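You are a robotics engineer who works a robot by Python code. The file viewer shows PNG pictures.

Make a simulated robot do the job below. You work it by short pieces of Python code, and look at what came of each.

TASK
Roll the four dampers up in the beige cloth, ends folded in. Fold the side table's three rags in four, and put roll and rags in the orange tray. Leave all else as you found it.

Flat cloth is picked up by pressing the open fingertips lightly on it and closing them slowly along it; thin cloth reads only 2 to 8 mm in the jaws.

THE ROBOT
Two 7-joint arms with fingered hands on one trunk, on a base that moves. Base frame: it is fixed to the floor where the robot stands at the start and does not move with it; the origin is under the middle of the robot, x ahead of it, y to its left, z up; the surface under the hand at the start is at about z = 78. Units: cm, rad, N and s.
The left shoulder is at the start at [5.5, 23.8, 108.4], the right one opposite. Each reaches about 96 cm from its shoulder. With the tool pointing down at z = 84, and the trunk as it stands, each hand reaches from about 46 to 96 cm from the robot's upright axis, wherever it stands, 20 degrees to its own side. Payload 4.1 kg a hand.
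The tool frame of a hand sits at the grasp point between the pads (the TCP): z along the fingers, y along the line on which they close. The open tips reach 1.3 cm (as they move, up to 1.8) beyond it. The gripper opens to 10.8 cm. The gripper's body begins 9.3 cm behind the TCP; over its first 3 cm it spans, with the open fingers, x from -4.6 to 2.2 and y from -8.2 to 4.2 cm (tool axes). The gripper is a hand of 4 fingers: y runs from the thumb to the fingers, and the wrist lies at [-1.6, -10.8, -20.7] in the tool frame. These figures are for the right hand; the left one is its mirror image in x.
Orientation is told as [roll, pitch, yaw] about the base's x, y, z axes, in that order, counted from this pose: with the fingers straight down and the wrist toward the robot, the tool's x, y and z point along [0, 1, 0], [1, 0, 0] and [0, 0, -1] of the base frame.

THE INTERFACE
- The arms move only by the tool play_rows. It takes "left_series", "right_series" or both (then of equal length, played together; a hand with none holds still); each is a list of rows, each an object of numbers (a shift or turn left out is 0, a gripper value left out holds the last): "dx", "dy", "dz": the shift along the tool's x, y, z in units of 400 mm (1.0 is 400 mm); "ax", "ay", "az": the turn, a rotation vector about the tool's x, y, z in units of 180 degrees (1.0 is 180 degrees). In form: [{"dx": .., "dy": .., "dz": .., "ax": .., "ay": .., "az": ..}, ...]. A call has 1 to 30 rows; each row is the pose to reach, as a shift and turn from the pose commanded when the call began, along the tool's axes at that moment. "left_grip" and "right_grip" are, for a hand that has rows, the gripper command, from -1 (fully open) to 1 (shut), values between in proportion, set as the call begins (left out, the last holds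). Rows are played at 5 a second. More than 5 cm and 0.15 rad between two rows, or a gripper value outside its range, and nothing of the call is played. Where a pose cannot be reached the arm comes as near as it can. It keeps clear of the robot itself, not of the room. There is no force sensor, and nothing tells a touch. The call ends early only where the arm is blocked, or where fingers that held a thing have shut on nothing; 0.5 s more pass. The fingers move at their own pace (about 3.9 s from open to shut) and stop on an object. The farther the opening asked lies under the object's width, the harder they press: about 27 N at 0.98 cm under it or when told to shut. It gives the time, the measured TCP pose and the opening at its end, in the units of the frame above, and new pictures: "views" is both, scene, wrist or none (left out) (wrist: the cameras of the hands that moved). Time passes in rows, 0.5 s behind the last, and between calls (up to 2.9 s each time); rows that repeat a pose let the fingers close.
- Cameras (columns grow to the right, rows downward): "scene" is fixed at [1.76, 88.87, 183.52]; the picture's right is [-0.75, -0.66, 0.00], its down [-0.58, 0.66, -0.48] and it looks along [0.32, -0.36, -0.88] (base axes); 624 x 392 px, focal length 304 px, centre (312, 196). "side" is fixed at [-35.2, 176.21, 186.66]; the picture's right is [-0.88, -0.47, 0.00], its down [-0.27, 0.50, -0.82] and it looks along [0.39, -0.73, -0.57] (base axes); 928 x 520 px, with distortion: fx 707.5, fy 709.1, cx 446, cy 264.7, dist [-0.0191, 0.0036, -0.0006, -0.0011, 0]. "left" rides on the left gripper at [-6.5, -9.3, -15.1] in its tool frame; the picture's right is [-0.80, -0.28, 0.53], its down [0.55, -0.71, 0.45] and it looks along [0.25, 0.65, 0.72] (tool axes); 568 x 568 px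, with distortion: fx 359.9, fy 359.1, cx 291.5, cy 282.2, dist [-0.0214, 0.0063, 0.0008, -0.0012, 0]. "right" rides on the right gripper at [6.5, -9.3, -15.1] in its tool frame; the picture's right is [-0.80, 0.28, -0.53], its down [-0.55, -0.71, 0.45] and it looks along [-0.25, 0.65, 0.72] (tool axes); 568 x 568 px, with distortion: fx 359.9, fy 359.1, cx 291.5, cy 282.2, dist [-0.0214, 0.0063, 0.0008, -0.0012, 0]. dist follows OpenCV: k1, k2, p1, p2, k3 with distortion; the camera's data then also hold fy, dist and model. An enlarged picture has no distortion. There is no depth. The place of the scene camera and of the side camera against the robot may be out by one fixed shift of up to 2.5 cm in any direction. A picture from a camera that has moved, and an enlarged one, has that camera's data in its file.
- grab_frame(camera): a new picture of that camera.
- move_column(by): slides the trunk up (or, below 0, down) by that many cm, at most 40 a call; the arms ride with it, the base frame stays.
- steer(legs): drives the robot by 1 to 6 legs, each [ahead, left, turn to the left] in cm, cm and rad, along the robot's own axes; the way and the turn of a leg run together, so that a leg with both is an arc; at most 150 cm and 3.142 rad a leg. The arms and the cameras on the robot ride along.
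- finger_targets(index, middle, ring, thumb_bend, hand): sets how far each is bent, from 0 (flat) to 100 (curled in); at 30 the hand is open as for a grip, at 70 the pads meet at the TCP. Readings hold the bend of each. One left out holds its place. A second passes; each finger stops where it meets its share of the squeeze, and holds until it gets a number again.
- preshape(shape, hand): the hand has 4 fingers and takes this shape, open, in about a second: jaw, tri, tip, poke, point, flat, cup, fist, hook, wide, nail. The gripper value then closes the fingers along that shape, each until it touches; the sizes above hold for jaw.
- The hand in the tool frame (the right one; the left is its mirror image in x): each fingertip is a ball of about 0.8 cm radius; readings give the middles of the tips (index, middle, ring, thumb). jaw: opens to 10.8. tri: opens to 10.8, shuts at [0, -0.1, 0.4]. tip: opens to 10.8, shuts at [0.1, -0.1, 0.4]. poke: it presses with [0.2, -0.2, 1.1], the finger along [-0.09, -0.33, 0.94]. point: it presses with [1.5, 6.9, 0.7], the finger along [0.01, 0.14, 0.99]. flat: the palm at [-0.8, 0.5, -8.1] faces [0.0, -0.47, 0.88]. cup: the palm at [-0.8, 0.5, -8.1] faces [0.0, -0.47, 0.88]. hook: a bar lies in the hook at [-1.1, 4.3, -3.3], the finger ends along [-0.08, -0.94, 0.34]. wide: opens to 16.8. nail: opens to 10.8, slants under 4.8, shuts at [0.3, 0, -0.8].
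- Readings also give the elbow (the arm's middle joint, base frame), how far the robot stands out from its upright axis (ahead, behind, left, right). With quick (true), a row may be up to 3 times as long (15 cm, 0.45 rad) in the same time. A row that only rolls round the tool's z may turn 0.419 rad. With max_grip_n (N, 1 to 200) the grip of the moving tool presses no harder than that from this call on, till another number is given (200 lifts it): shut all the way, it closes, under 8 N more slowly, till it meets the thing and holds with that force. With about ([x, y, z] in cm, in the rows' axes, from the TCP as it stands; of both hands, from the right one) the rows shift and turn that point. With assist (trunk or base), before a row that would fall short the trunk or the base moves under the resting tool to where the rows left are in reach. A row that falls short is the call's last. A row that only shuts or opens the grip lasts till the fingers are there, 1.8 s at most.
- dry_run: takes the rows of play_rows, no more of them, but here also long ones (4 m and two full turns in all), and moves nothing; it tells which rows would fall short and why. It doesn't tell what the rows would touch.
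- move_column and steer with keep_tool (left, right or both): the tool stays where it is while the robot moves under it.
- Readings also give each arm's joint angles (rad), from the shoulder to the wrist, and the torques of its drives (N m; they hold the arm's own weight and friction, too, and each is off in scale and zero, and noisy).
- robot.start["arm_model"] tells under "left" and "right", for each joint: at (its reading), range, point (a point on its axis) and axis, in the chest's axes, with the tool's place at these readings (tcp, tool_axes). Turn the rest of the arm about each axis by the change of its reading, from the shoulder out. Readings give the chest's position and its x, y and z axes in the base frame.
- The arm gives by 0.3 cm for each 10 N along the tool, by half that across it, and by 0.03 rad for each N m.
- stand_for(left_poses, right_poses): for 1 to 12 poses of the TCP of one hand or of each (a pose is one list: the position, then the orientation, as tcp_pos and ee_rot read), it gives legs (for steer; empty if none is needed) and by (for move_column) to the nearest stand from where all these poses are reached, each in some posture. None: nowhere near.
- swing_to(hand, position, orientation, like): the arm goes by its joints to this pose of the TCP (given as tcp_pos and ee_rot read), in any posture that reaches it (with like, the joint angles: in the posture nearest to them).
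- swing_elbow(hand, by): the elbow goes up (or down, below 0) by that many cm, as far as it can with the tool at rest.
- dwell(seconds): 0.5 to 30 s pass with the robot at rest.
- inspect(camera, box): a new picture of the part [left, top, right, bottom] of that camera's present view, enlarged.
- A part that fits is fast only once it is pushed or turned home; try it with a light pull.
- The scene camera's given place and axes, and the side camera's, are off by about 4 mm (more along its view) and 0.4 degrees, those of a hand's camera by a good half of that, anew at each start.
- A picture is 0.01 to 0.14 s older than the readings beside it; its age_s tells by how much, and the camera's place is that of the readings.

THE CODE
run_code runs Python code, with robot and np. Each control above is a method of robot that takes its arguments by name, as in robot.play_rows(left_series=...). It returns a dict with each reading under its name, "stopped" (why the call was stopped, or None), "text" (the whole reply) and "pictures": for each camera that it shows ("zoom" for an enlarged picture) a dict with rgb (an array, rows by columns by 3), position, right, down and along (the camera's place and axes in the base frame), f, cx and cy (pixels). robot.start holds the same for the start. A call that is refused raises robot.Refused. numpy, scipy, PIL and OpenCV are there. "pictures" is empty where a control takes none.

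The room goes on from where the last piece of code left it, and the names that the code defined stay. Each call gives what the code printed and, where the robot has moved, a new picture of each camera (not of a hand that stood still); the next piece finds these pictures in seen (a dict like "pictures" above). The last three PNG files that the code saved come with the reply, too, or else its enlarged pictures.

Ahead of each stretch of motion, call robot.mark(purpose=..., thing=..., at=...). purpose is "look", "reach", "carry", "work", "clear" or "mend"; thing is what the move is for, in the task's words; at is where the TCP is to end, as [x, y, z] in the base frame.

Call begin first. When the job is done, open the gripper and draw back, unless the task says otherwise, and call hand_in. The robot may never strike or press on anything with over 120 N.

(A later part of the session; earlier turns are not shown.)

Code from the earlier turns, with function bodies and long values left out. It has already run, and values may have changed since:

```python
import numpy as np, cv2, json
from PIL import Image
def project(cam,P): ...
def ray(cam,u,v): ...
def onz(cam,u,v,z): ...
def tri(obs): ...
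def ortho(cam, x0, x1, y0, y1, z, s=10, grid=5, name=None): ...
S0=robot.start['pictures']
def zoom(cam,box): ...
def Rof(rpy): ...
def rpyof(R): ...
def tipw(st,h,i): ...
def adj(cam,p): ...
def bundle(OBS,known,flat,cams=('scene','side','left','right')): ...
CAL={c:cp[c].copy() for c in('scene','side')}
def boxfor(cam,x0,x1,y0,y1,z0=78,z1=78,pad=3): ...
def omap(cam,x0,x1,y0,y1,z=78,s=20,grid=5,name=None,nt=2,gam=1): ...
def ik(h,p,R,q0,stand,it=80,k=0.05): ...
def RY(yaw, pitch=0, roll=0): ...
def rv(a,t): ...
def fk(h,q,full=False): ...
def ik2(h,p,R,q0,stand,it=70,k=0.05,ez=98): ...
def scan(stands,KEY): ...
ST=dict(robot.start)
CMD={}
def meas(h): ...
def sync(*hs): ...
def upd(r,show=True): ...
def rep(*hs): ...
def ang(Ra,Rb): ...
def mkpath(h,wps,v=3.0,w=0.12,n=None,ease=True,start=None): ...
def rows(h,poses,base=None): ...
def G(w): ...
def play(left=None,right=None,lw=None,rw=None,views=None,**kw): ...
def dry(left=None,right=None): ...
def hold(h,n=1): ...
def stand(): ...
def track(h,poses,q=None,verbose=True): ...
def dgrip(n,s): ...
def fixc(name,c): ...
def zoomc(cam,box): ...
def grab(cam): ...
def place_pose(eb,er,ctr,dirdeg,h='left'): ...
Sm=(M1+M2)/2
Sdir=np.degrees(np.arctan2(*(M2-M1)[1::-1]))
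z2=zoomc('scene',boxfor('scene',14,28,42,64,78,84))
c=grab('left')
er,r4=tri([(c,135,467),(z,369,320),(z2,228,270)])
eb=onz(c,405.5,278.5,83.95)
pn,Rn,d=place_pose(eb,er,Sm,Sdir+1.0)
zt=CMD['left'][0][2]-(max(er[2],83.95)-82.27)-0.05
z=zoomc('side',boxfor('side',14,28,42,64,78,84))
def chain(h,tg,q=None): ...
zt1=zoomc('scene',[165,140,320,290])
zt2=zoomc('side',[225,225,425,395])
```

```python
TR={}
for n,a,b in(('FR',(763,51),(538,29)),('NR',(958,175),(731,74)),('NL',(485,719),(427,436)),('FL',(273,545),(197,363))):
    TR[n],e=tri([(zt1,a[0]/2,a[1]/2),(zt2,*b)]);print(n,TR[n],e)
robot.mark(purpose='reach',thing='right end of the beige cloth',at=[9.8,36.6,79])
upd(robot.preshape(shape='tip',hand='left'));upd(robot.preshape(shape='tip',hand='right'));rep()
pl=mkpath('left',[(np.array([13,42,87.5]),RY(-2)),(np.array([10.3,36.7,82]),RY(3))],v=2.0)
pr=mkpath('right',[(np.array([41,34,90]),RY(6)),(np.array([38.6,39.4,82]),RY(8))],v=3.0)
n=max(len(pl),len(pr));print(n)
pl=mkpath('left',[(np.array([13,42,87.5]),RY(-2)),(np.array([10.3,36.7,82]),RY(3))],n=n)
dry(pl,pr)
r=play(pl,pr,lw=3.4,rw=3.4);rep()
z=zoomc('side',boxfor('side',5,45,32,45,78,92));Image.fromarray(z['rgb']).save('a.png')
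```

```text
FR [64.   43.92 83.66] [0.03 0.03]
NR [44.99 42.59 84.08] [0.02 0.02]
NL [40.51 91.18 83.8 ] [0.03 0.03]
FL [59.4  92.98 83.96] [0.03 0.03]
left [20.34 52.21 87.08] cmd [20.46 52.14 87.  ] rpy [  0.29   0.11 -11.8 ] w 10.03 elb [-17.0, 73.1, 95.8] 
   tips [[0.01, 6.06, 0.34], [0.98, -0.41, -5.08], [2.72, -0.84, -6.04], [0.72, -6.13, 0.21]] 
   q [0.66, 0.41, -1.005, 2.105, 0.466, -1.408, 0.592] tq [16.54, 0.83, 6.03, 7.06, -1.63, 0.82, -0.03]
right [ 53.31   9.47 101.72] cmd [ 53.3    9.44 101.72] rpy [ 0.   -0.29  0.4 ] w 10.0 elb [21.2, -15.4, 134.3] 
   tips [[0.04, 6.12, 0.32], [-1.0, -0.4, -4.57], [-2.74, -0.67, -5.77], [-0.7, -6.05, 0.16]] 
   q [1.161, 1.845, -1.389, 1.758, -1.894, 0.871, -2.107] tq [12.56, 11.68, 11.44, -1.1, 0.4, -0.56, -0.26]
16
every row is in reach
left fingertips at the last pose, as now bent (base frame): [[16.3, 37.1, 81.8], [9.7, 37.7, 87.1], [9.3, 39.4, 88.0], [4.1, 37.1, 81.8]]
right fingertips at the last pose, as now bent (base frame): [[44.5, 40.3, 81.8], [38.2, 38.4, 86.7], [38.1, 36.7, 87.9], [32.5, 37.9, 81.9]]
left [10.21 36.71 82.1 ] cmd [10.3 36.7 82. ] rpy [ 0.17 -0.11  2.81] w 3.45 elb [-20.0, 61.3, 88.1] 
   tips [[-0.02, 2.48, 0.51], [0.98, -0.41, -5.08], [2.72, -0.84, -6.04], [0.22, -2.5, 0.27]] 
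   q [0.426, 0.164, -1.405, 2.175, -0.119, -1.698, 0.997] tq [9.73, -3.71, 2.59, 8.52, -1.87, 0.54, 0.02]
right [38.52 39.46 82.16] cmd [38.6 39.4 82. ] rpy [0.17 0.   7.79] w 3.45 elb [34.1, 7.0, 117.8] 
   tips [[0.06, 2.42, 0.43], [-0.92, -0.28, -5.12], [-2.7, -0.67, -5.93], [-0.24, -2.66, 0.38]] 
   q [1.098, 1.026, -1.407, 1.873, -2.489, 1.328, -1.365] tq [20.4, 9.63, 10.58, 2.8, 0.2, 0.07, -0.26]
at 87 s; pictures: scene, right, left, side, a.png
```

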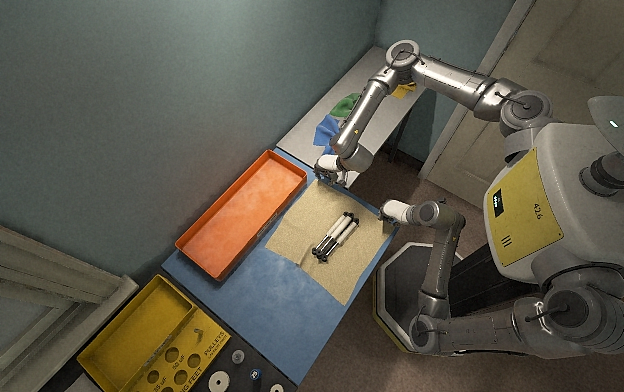

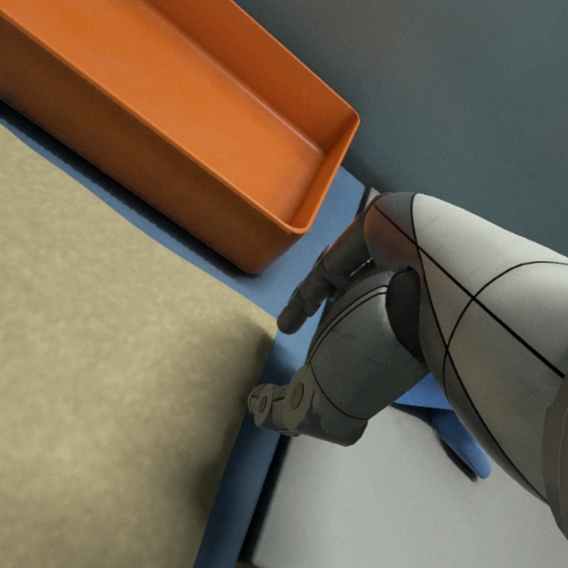

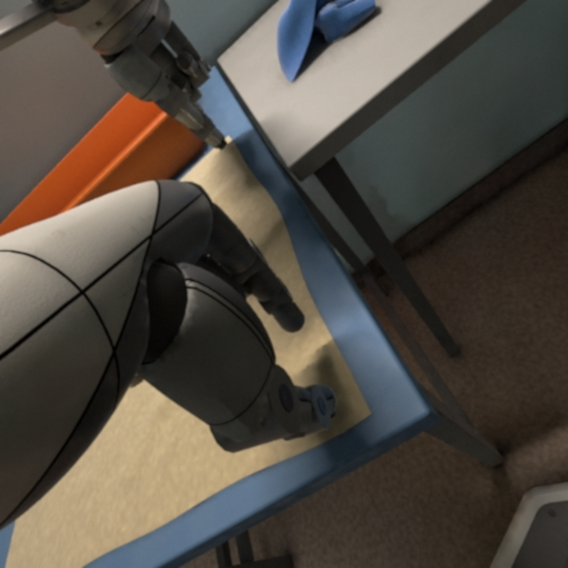

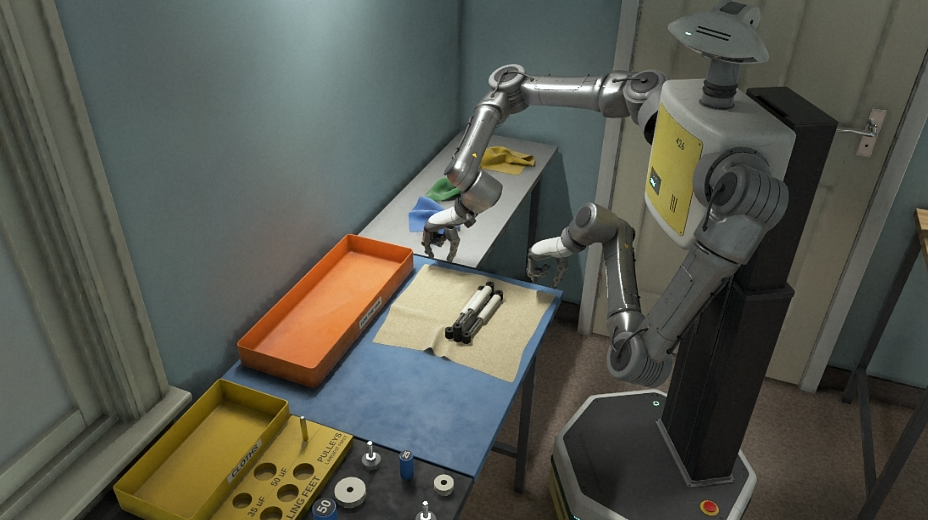

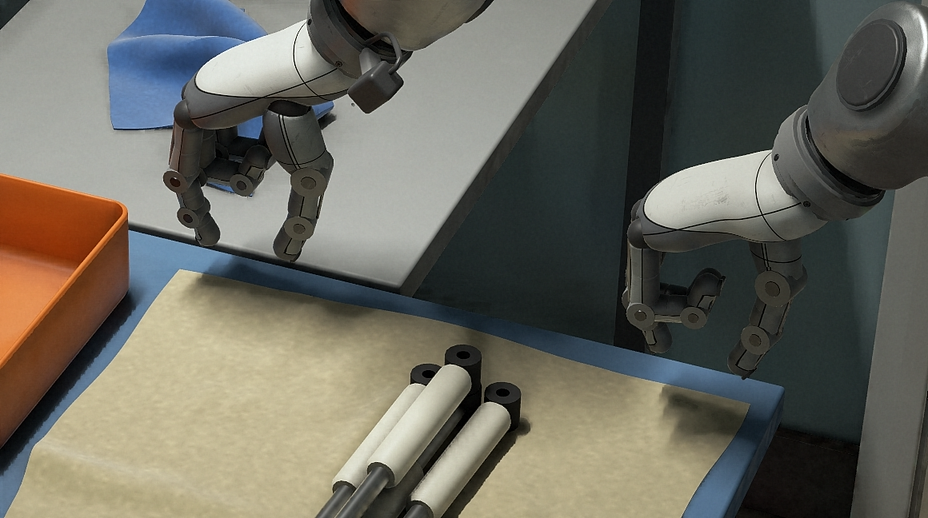

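```python
A=np.array
RL=RY(4,-2);RR=RY(8,-1)
pl=mkpath('left',[(A([10.6,36.55,80]),RL),(A([10.6,36.55,78.95]),RL)],n=6)
pr=mkpath('right',[(A([38.6,39.35,80]),RR),(A([38.6,39.35,78.95]),RR)],n=6)
r=play(pl,pr);rep()
def tipsw(h): return [tipw(ST,h,i) for i in(0,3)]
print(tipsw('left'),tipsw('right'))
z=zoomc('side',boxfor('side',5,45,32,45,78,84));Image.fromarray(z['rgb']).save('a.png')
pl=mkpath('left',[(CMD['left'][0]+1.5*RL[:,1]*[1,1,0],RL)],n=9,ease=False)
pr=mkpath('right',[(CMD['right'][0]-1.5*RR[:,1]*[1,1,0],RR)],n=9,ease=False)
r=play(pl,pr,lw=0,rw=0,max_grip_n=7);rep()
z=zoomc('side',boxfor('side',5,45,32,45,78,84));Image.fromarray(z['rgb']).save('b.png')
```

```text
left [10.46 36.58 79.41] cmd [10.6  36.55 78.95] rpy [-0.11 -1.72  4.3 ] w 3.5 elb [-21.4, 61.5, 87.8] 
   tips [[-0.02, 2.48, 0.51], [0.98, -0.41, -5.08], [2.72, -0.84, -6.04], [0.22, -2.5, 0.27]] 
   q [0.4, 0.187, -1.438, 2.105, -0.182, -1.602, 1.045] tq [7.77, -1.48, 2.44, 4.49, -0.6, -0.19, -0.13]
right [38.41 39.42 79.36] cmd [38.6  39.35 78.95] rpy [ 0.   -1.03  7.91] w 3.48 elb [33.8, 7.5, 116.0] 
   tips [[0.06, 2.42, 0.43], [-0.92, -0.28, -5.12], [-2.7, -0.67, -5.93], [-0.24, -2.66, 0.38]] 
   q [1.059, 0.99, -1.426, 1.836, -2.557, 1.307, -1.339] tq [18.32, 9.73, 8.6, 2.34, 0.22, 0.0, -0.34]
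[array([12.95, 36.75, 78.97]), array([ 7.96, 36.61, 79.06])] [array([40.81, 39.81, 78.97]), array([35.82, 38.82, 78.93])]
left [11.92 36.64 79.53] cmd [12.1  36.65 78.95] rpy [-0.23 -1.78  4.18] w 0.0 elb [-20.4, 61.3, 88.0] 
   tips [[-0.14, 0.16, 0.27], [1.02, -0.3, -5.46], [2.73, -0.8, -6.27], [-0.12, -0.99, 0.5]] 
   q [0.419, 0.169, -1.414, 2.075, -0.157, -1.587, 1.035] tq [8.0, -1.89, 2.18, 3.39, -0.25, 0.01, -0.06]
right [37.   39.23 79.39] cmd [37.11 39.14 78.95] rpy [ 0.11 -1.09  7.91] w 0.0 elb [33.8, 7.6, 115.8] 
   tips [[0.23, 0.49, 0.48], [-0.89, -0.39, -5.81], [-2.67, -0.66, -6.73], [0.12, -0.95, 0.3]] 
   q [1.054, 0.986, -1.429, 1.876, -2.571, 1.34, -1.311] tq [16.37, 7.89, 7.82, 2.87, 0.51, -0.28, -0.32]
at 91 s; pictures: scene, right, left, side, a.png, b.png
```

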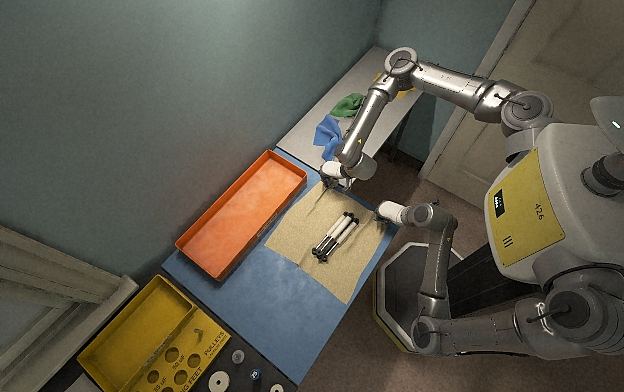

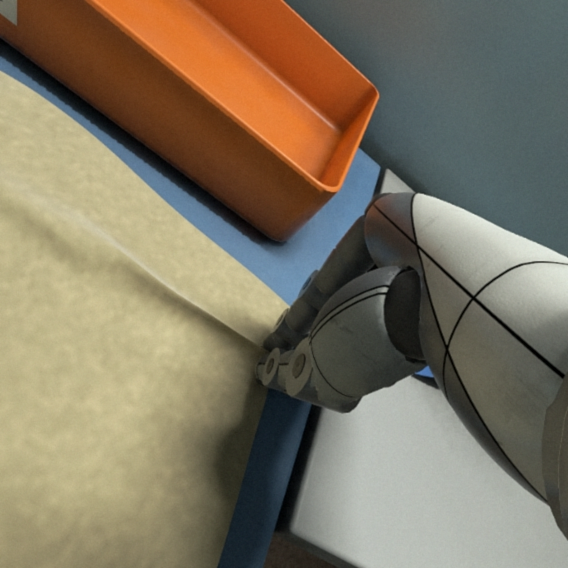

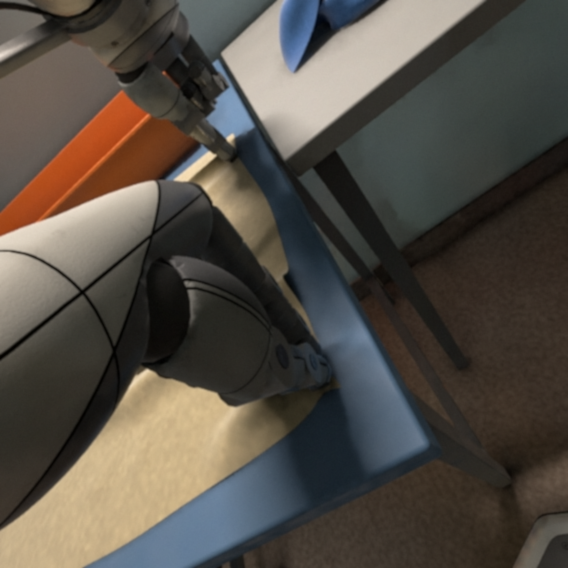

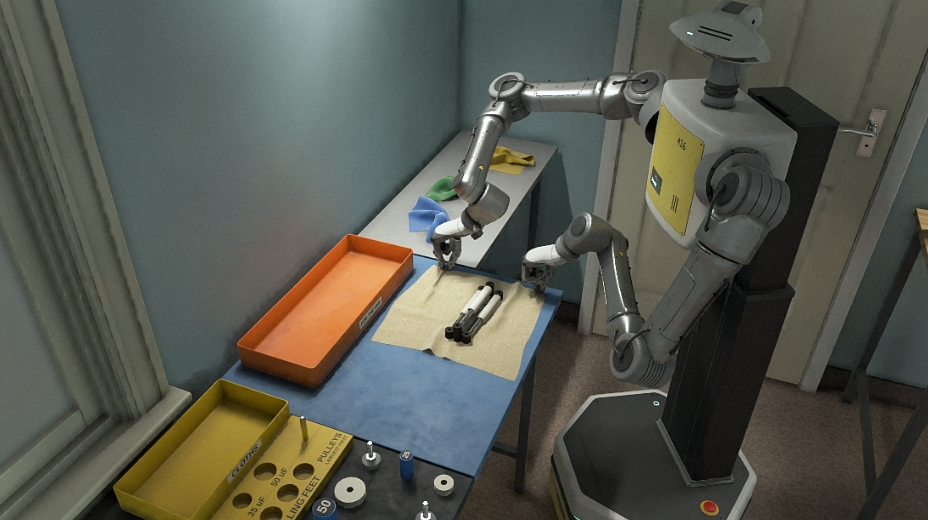

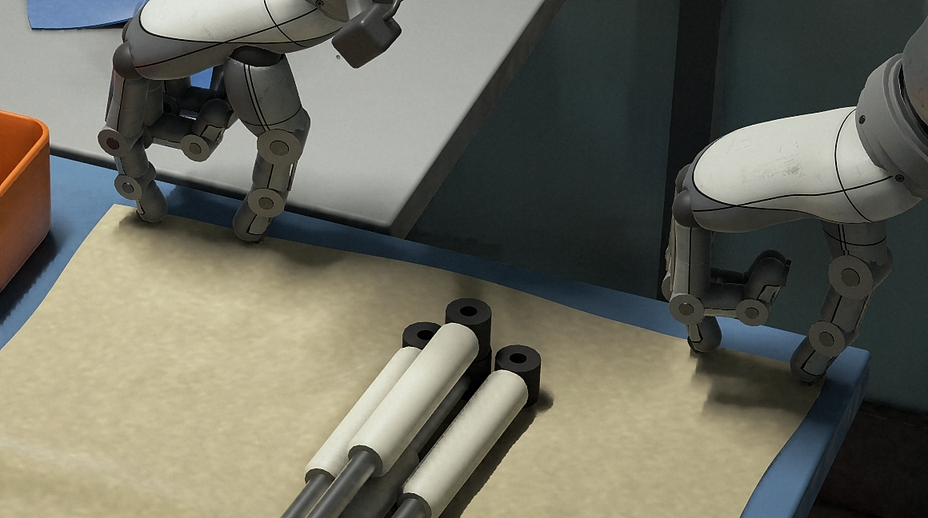

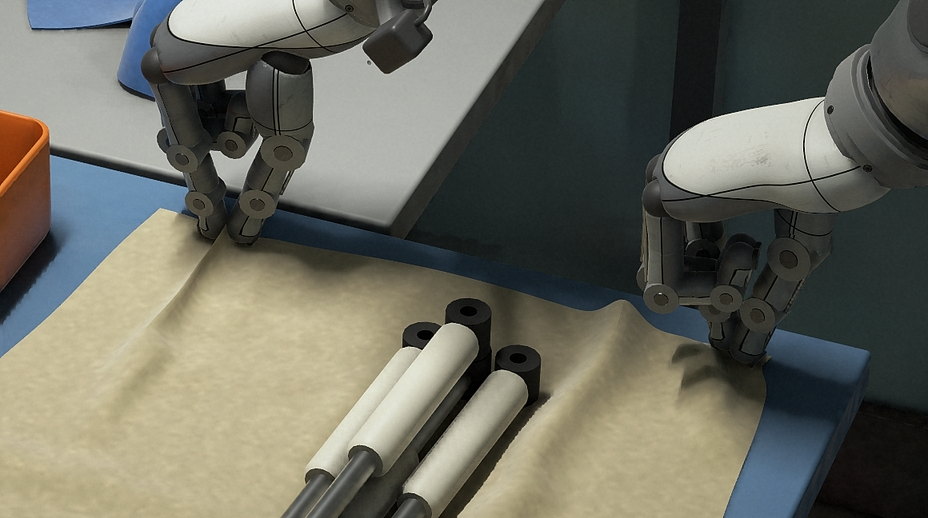

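```python
def look(cam,p,r=4,name='a.png',up=1,gam=.75):
    c=grab(cam) if cam in('left','right') else adj(S0[cam],CAL[cam])
    uv,d=project(c,np.array(p,float));k=c['f']*r/d;H,W=c['rgb'].shape[:2]
    kx=max(k*W/H,W/16);ky=max(k,H/16)
    z=zoomc(cam,[max(0,uv[0]-kx),max(0,uv[1]-ky),min(W,uv[0]+kx),min(H,uv[1]+ky)])
    im=Image.fromarray((255*(z['rgb']/255.)**gam).astype('u1'))
    if up!=1: im=im.resize((im.width*up,im.height*up),Image.LANCZOS)
    if name: im.save(name)
    z['im']=im
    return z
def montage(ims,name):
    H=max(i.height for i in ims);W=sum(i.width for i in ims);m=Image.new('RGB',(W,H));x=0
    for i in ims: m.paste(i,(x,0));x+=i.width
    m.save(name)
look('side',[12,36.6,79],5,'a.png');look('side',[37,39,79],5,'b.png')
montage([look('left',[12,36.6,79],4,None)['im'],look('right',[37,39,79],4,None)['im']],'c.png')
```

```text
at 91 s; pictures: a.png, b.png, c.png
```

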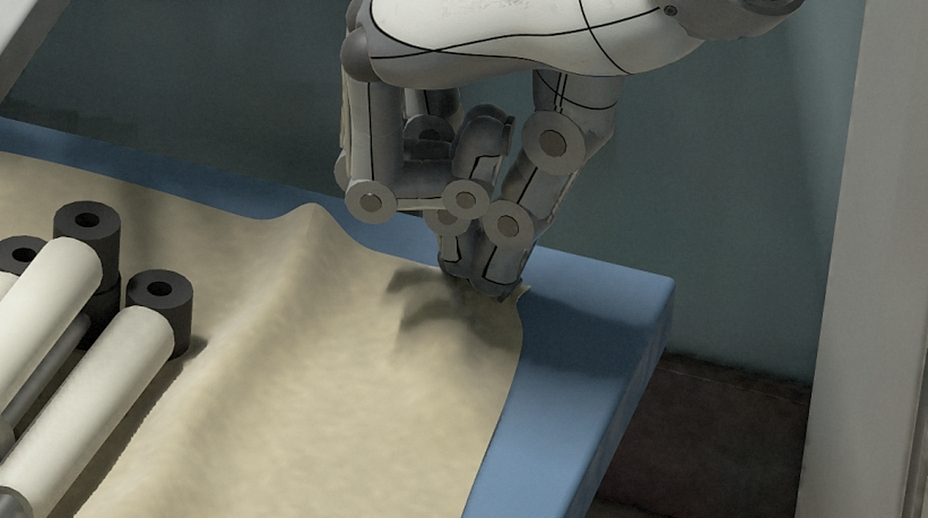

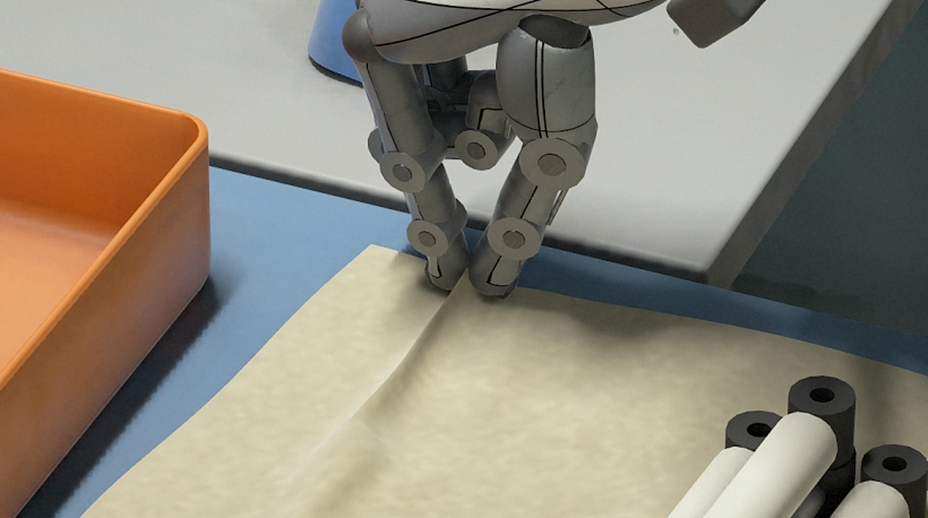

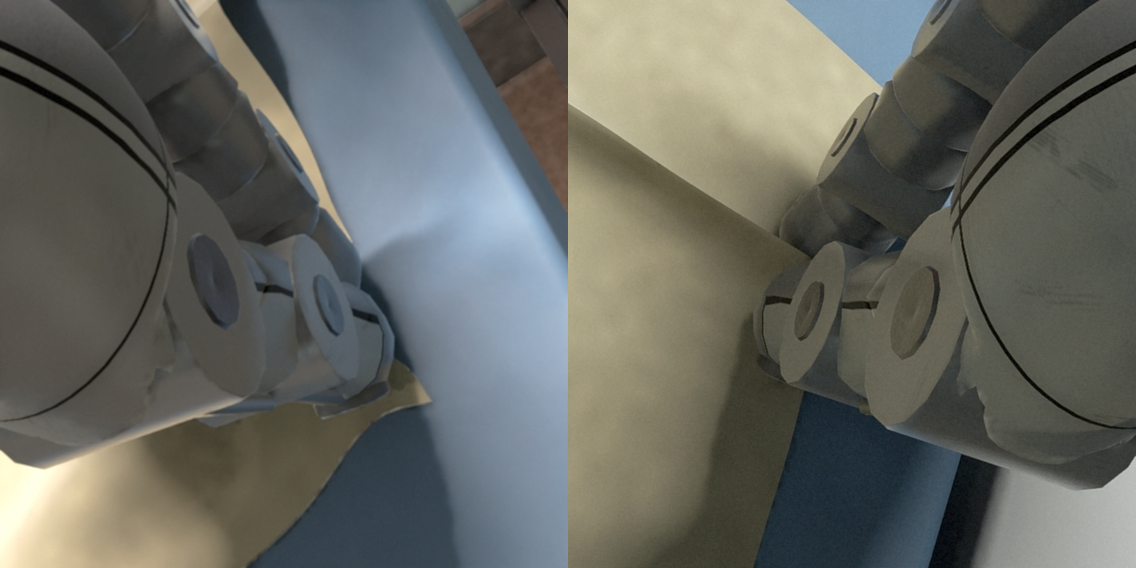

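```python
robot.mark(purpose='mend',thing='right end of the beige cloth',at=[12.1,36.6,79])
pl=mkpath('left',[(A([10.6,36.55,79.1]),RL)],n=6,ease=False)
r=play(pl,lw=3.4)
RL=RY(4,1.0)
r=play(mkpath('left',[(A([10.6,36.55,78.95]),RL)],n=3,ease=False));rep('left');print(tipsw('left'))
look('side',[12,36.6,79],5,'a.png')
```

```text
left [10.53 36.55 79.37] cmd [10.6  36.55 78.95] rpy [0.11 0.69 4.3 ] w 2.4 elb [-20.6, 61.3, 87.9] 
   tips [[-0.02, 1.82, 0.42], [0.87, -0.35, -5.29], [2.68, -0.74, -6.25], [0.09, -1.85, 0.27]] 
   q [0.412, 0.171, -1.421, 2.1, -0.131, -1.637, 1.037] tq [7.23, -1.99, 1.82, 6.48, -0.51, 0.05, -0.05]
[array([12.34, 36.67, 78.93]), array([ 8.68, 36.5 , 79.12])]
at 94 s; pictures: scene, left, side, a.png
```

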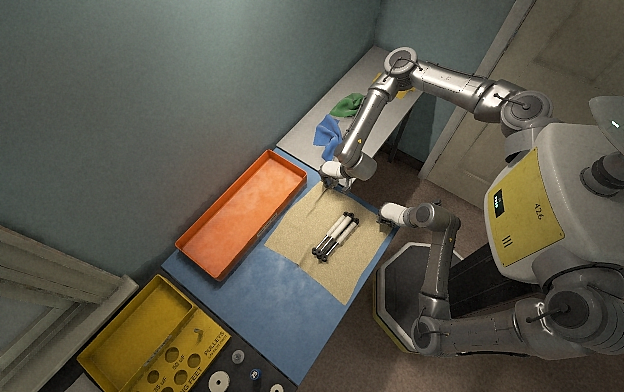

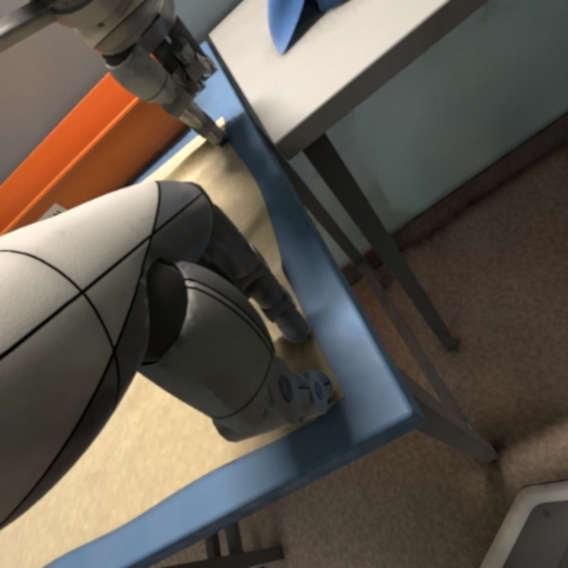

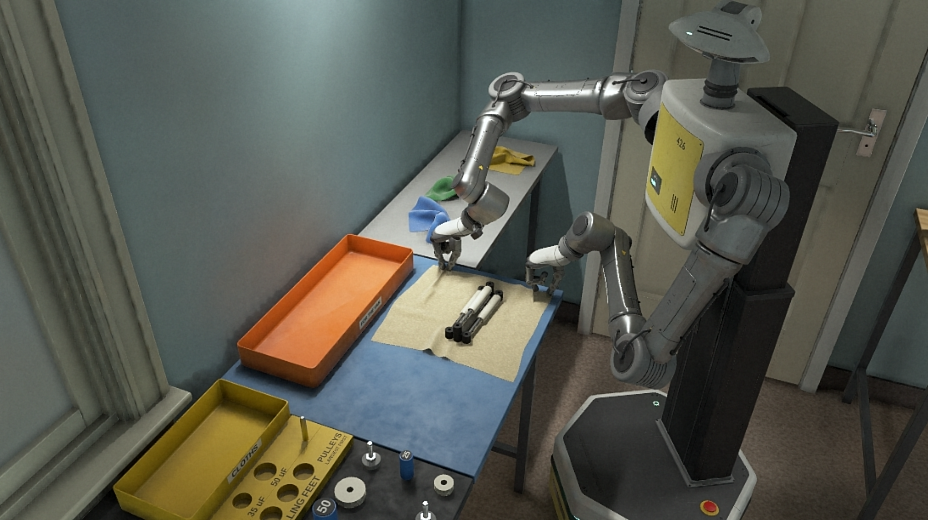

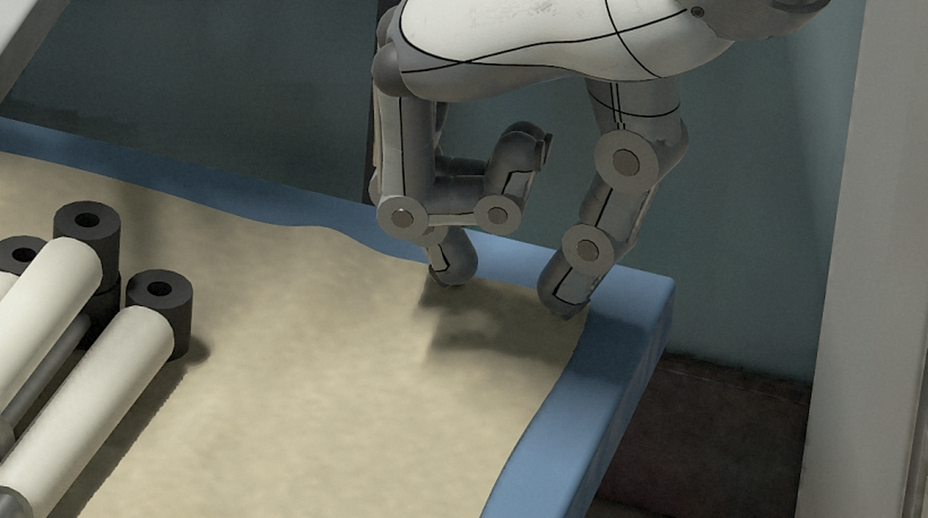

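```python
RL=RY(4,0.3)
r=play([(A([10.8,36.6,79.7]),RL),(A([11.1,36.65,79.8]),RL),(A([11.2,36.7,79.8]),RL),(A([11.2,36.7,79.3]),RL),(A([11.2,36.7,78.9]),RL)],lw=3.6,max_grip_n=15);rep('left');print(tipsw('left'))
pl=mkpath('left',[(CMD['left'][0]+1.1*RL[:,1]*[1,1,0],RL)],n=9,ease=False)
r=play(pl,lw=0,max_grip_n=7);rep('left');print(tipsw('left'))
look('side',[12,36.6,79],5,'a.png');look('left',[12,36.6,79],4,'b.png')
```

```text
left [11.13 36.71 79.37] cmd [11.2 36.7 78.9] rpy [ 0.   -0.11  4.01] w 3.6 elb [-20.51, 61.4, 88.0] 
   tips [[-0.01, 2.55, 0.41], [0.9, -0.37, -5.1], [2.71, -0.75, -6.04], [0.23, -2.66, 0.33]] 
   q [0.417, 0.173, -1.415, 2.091, -0.134, -1.614, 1.03] tq [7.09, -1.94, 1.36, 6.29, -0.31, 0.06, -0.05]
[array([13.68, 36.88, 78.97]), array([ 8.46, 36.75, 79.03])]
left [12.31 36.82 79.46] cmd [12.3  36.78 78.9 ] rpy [ 0.   -0.29  4.01] w 0.0 elb [-19.8, 61.3, 88.2] 
   tips [[-0.12, 0.84, 0.51], [0.99, -0.39, -5.12], [2.71, -0.75, -6.04], [-0.1, -0.86, 0.36]] 
   q [0.431, 0.161, -1.396, 2.066, -0.117, -1.602, 1.023] tq [6.0, -1.44, 0.34, 4.14, 1.1, -0.96, -0.16]
[array([13.16, 36.76, 78.95]), array([11.46, 36.66, 79.1 ])]
at 98 s; pictures: scene, left, side, a.png, b.png
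```

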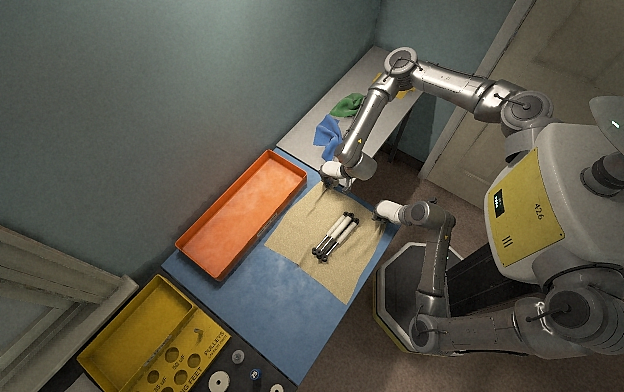

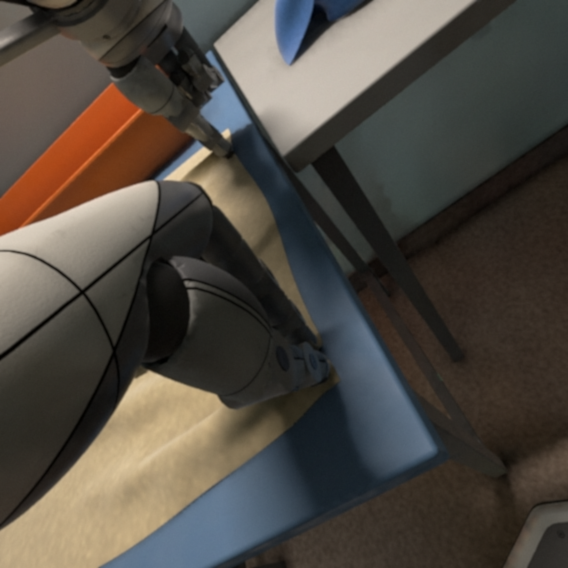

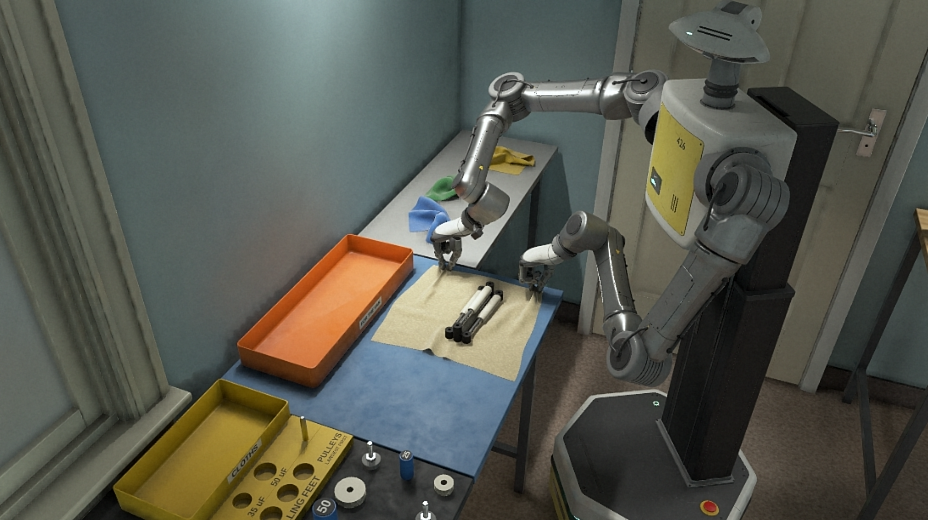

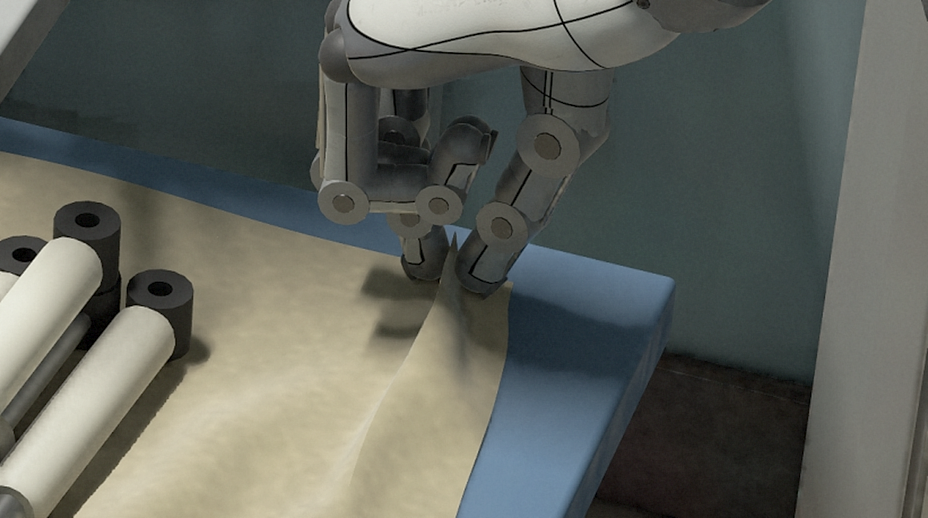

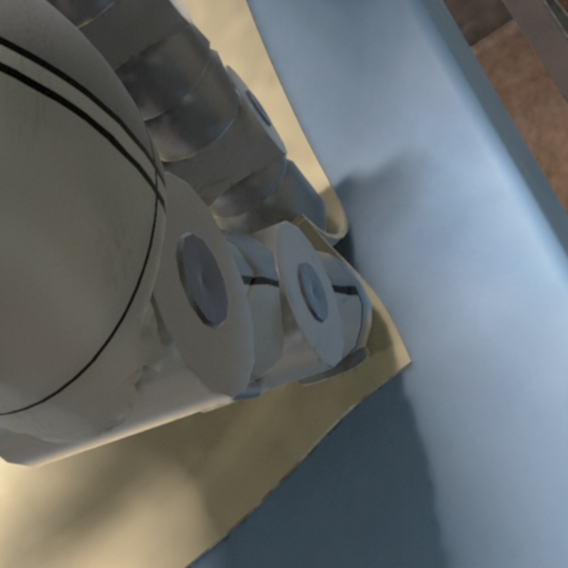

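```python
robot.mark(purpose='work',thing='right end of the beige cloth',at=[13.2,46.2,80.8])
wl=[((12.4,37.1,80.6),0),((12.6,38.4,82.7),-4),((12.9,41.3,84.5),-10),((13.1,44.3,84.3),-16),((13.2,46.0,82.4),-20),((13.2,46.2,80.8),-20)]
wr=[((37.0,39.5,80.6),0),((36.7,40.6,82.7),-4),((36.3,43.2,84.5),-10),((36.0,45.8,84.3),-16),((35.9,47.3,82.4),-20),((35.9,47.6,80.8),-20)]
pl=mkpath('left',[(A(p),RY(4,0,a)) for p,a in wl],n=18);pr=mkpath('right',[(A(p),RY(7,0,a)) for p,a in wr],n=18)
dry(pl,pr)
r=play(pl,pr,lw=0,rw=0,max_grip_n=12);rep()
look('side',[24,45,80],10,'a.png');look('scene',[24,48,80],14,'b.png',2)
```

```text
every row is in reach
left fingertips at the last pose, as now bent (base frame): [[13.9, 46.0, 80.4], [12.5, 48.9, 85.4], [12.1, 50.8, 85.7], [12.3, 45.9, 80.5]]
right fingertips at the last pose, as now bent (base frame): [[36.2, 47.8, 80.4], [35.4, 49.0, 87.3], [35.3, 47.5, 88.5], [34.8, 47.5, 80.6]]
left [13.06 46.27 80.91] cmd [13.2 46.2 80.8] rpy [-20.11  -0.29   4.18] w 0.0 elb [-27.6, 68.3, 89.4] 
   tips [[-0.21, 0.65, 0.48], [0.97, -0.28, -6.29], [2.67, -0.36, -7.19], [-0.09, -0.78, 0.4]] 
   q [0.333, 0.417, -1.044, 2.194, 0.274, -1.243, 0.897] tq [11.29, -0.06, 3.69, 9.23, -1.49, 1.02, -0.03]
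right [35.78 47.71 80.92] cmd [35.9 47.6 80.8] rpy [-20.     0.     6.99] w 0.0 elb [32.5, 22.8, 115.5] 
   tips [[0.25, 0.33, 0.41], [-0.93, -0.18, -6.42], [-2.72, -0.47, -7.14], [0.06, -1.04, 0.33]] 
   q [1.237, 0.625, -1.482, 1.518, -2.386, 1.649, -1.52] tq [23.92, 8.27, 10.32, 2.76, 0.21, 0.3, -0.25]
at 103 s; pictures: scene, right, left, side, a.png, b.png
```

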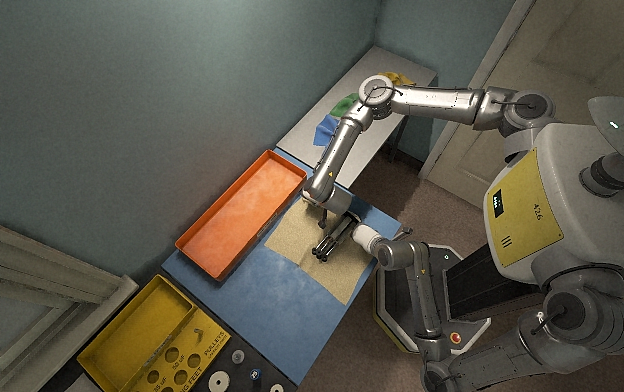

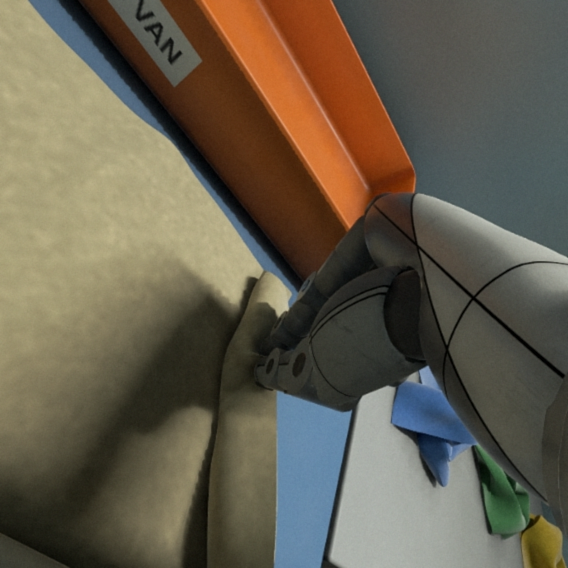

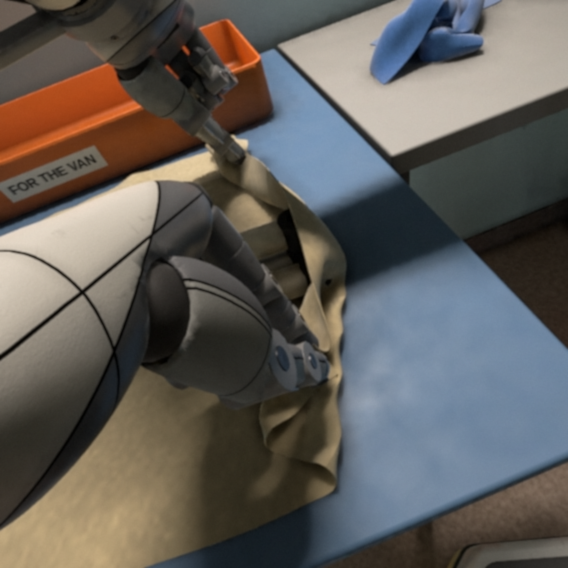

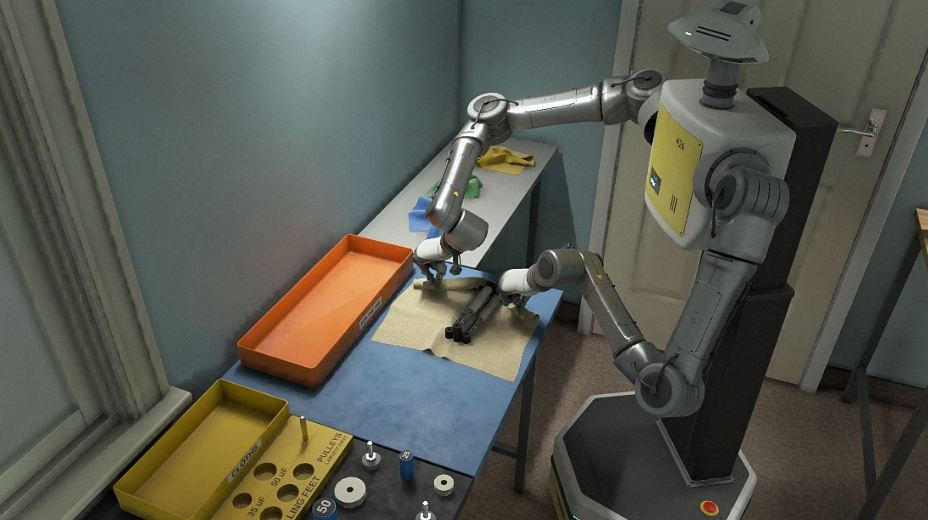

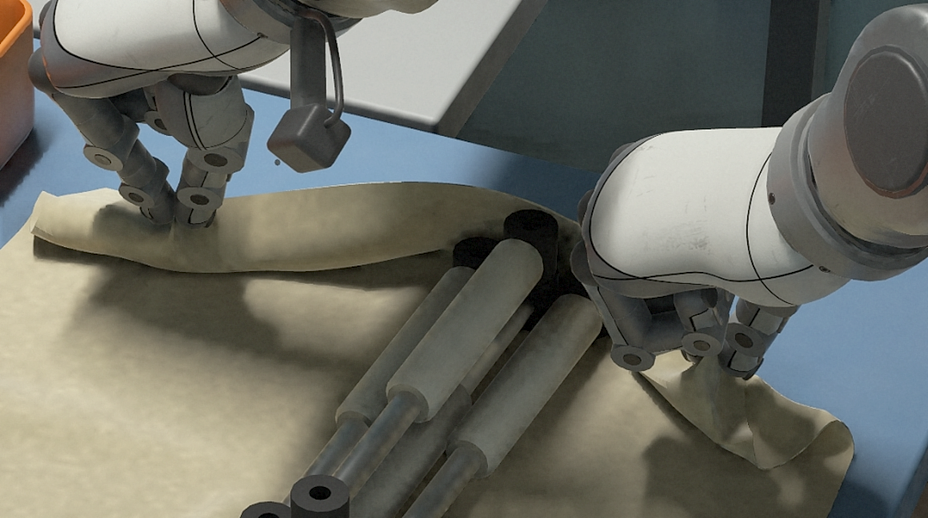

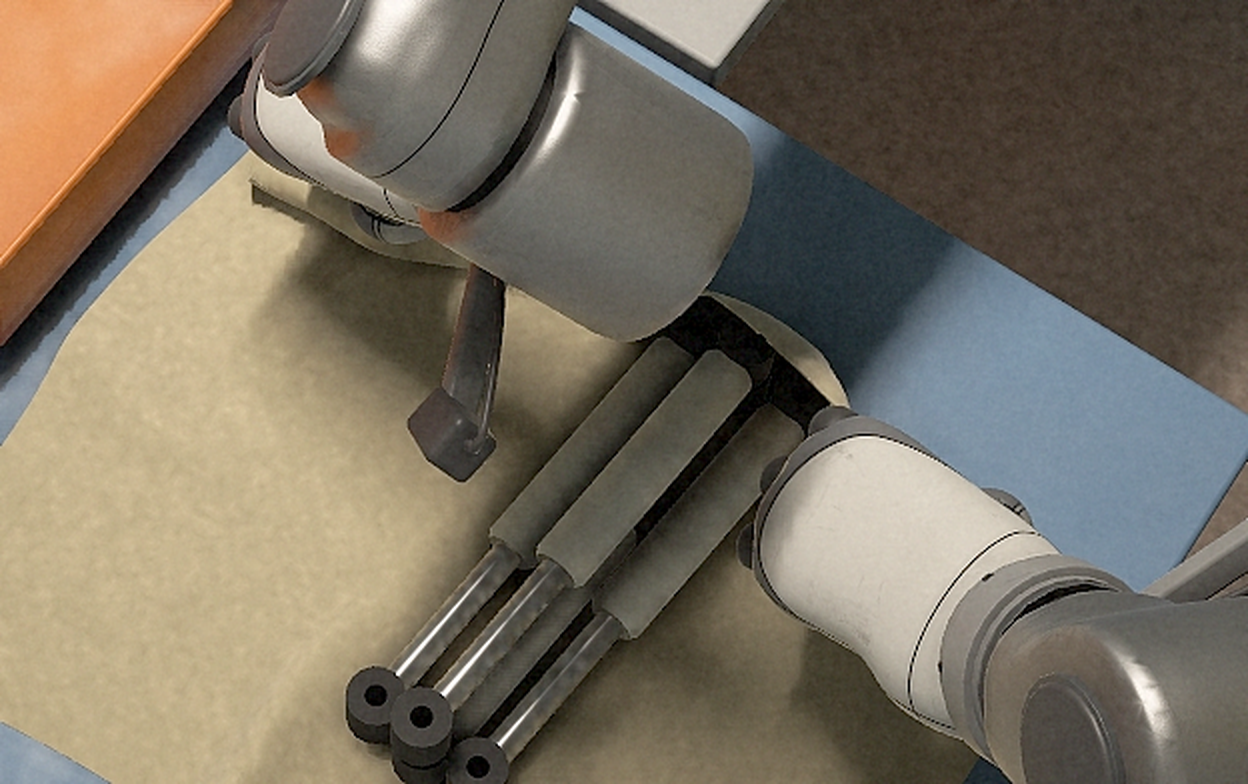

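```python
a=look('left',[19,43.5,81],7,None,gam=.6);b=look('left',[11,45,80],6,None,gam=.6);montage([a['im'],b['im']],'a.png')
look('side',[11,46,80],5,'b.png',gam=.6);look('side',[35,46,80],6,'c.png',gam=.6)
```

```text
at 103 s; pictures: a.png, b.png, c.png
```

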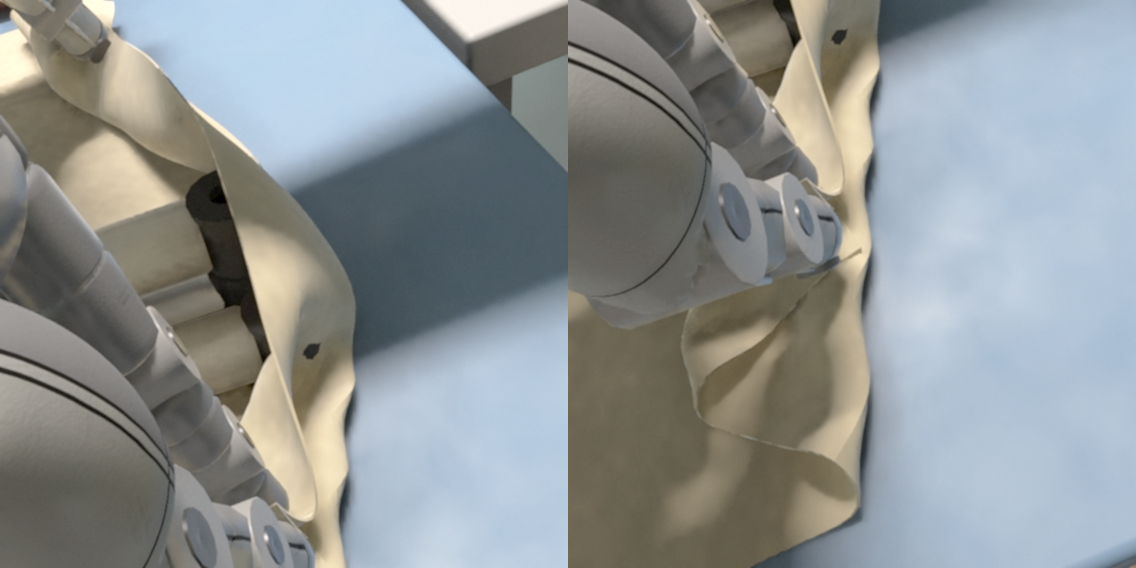

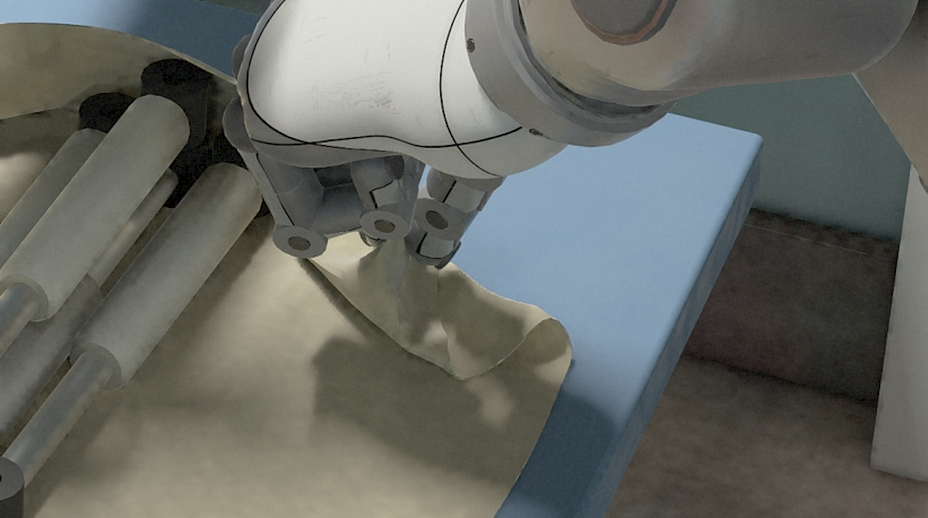

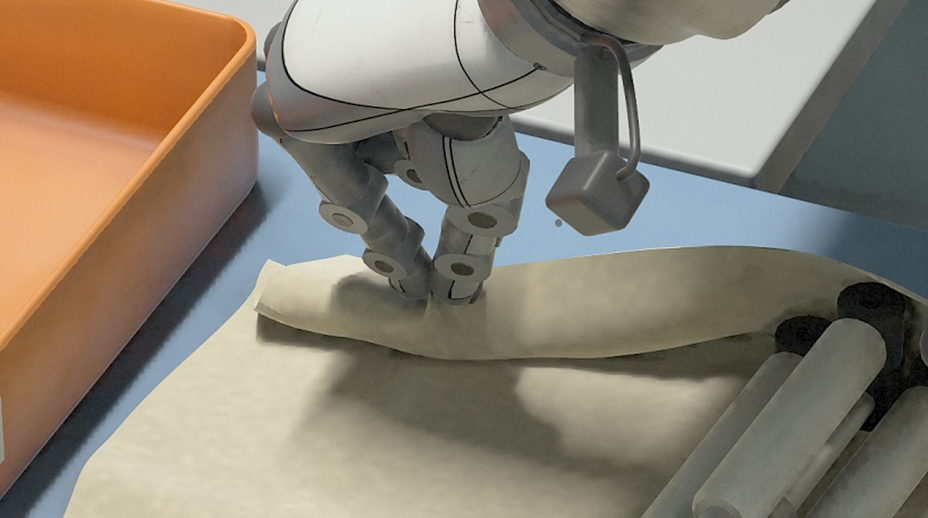

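```python
c=grab('left');print(onz(c,345,400,78.4),onz(c,336,490,78.4),onz(c,346,265,78.6),onz(c,262,410,80))
wl=[((13.0,45.4,83.5),-24),((12.5,44.8,86.0),-32),((12.6,46.8,85.4),-44),((13.1,47.3,83.2),-52),((13.4,47.2,81.6),-55)]
wr=[((36.2,47.0,83.5),-24),((36.7,46.6,86.0),-30),((36.6,48.6,85.4),-38),((36.1,49.2,83.2),-43),((35.8,49.2,81.5),-45)]
pl=mkpath('left',[(A(p),RY(4,0,a)) for p,a in wl],n=16);pr=mkpath('right',[(A(p),RY(7,0,a)) for p,a in wr],n=16)
track('left',pl);track('right',pr);d=dry(pl,pr)
```

```text
[10.96 44.62 78.4 ] [ 7.11 46.29 78.4 ] [19.6  41.73 78.6 ] [11.11 48.68 80.  ]
left maxerr 0.00 minmargin 0.22 minelbz 90 end elbow [-32.28  70.89  90.68] q [ 0.25  0.54 -0.82  2.07  1.01 -0.76  0.68]
right maxerr 0.00 minmargin 0.15 minelbz 114 end elbow [ 27.77  32.96 114.36] q [ 1.31  0.33 -1.6   1.1  -2.34  1.85 -1.83]
every row is in reach
left fingertips at the last pose, as now bent (base frame): [[13.9, 46.8, 81.5], [12.6, 52.9, 84.5], [12.4, 54.6, 83.5], [12.5, 46.8, 81.5]]
right fingertips at the last pose, as now bent (base frame): [[36.0, 49.2, 81.1], [35.0, 53.1, 86.8], [34.8, 52.3, 88.6], [34.7, 48.9, 81.3]]
at 103 s; pictures: scene, side
```

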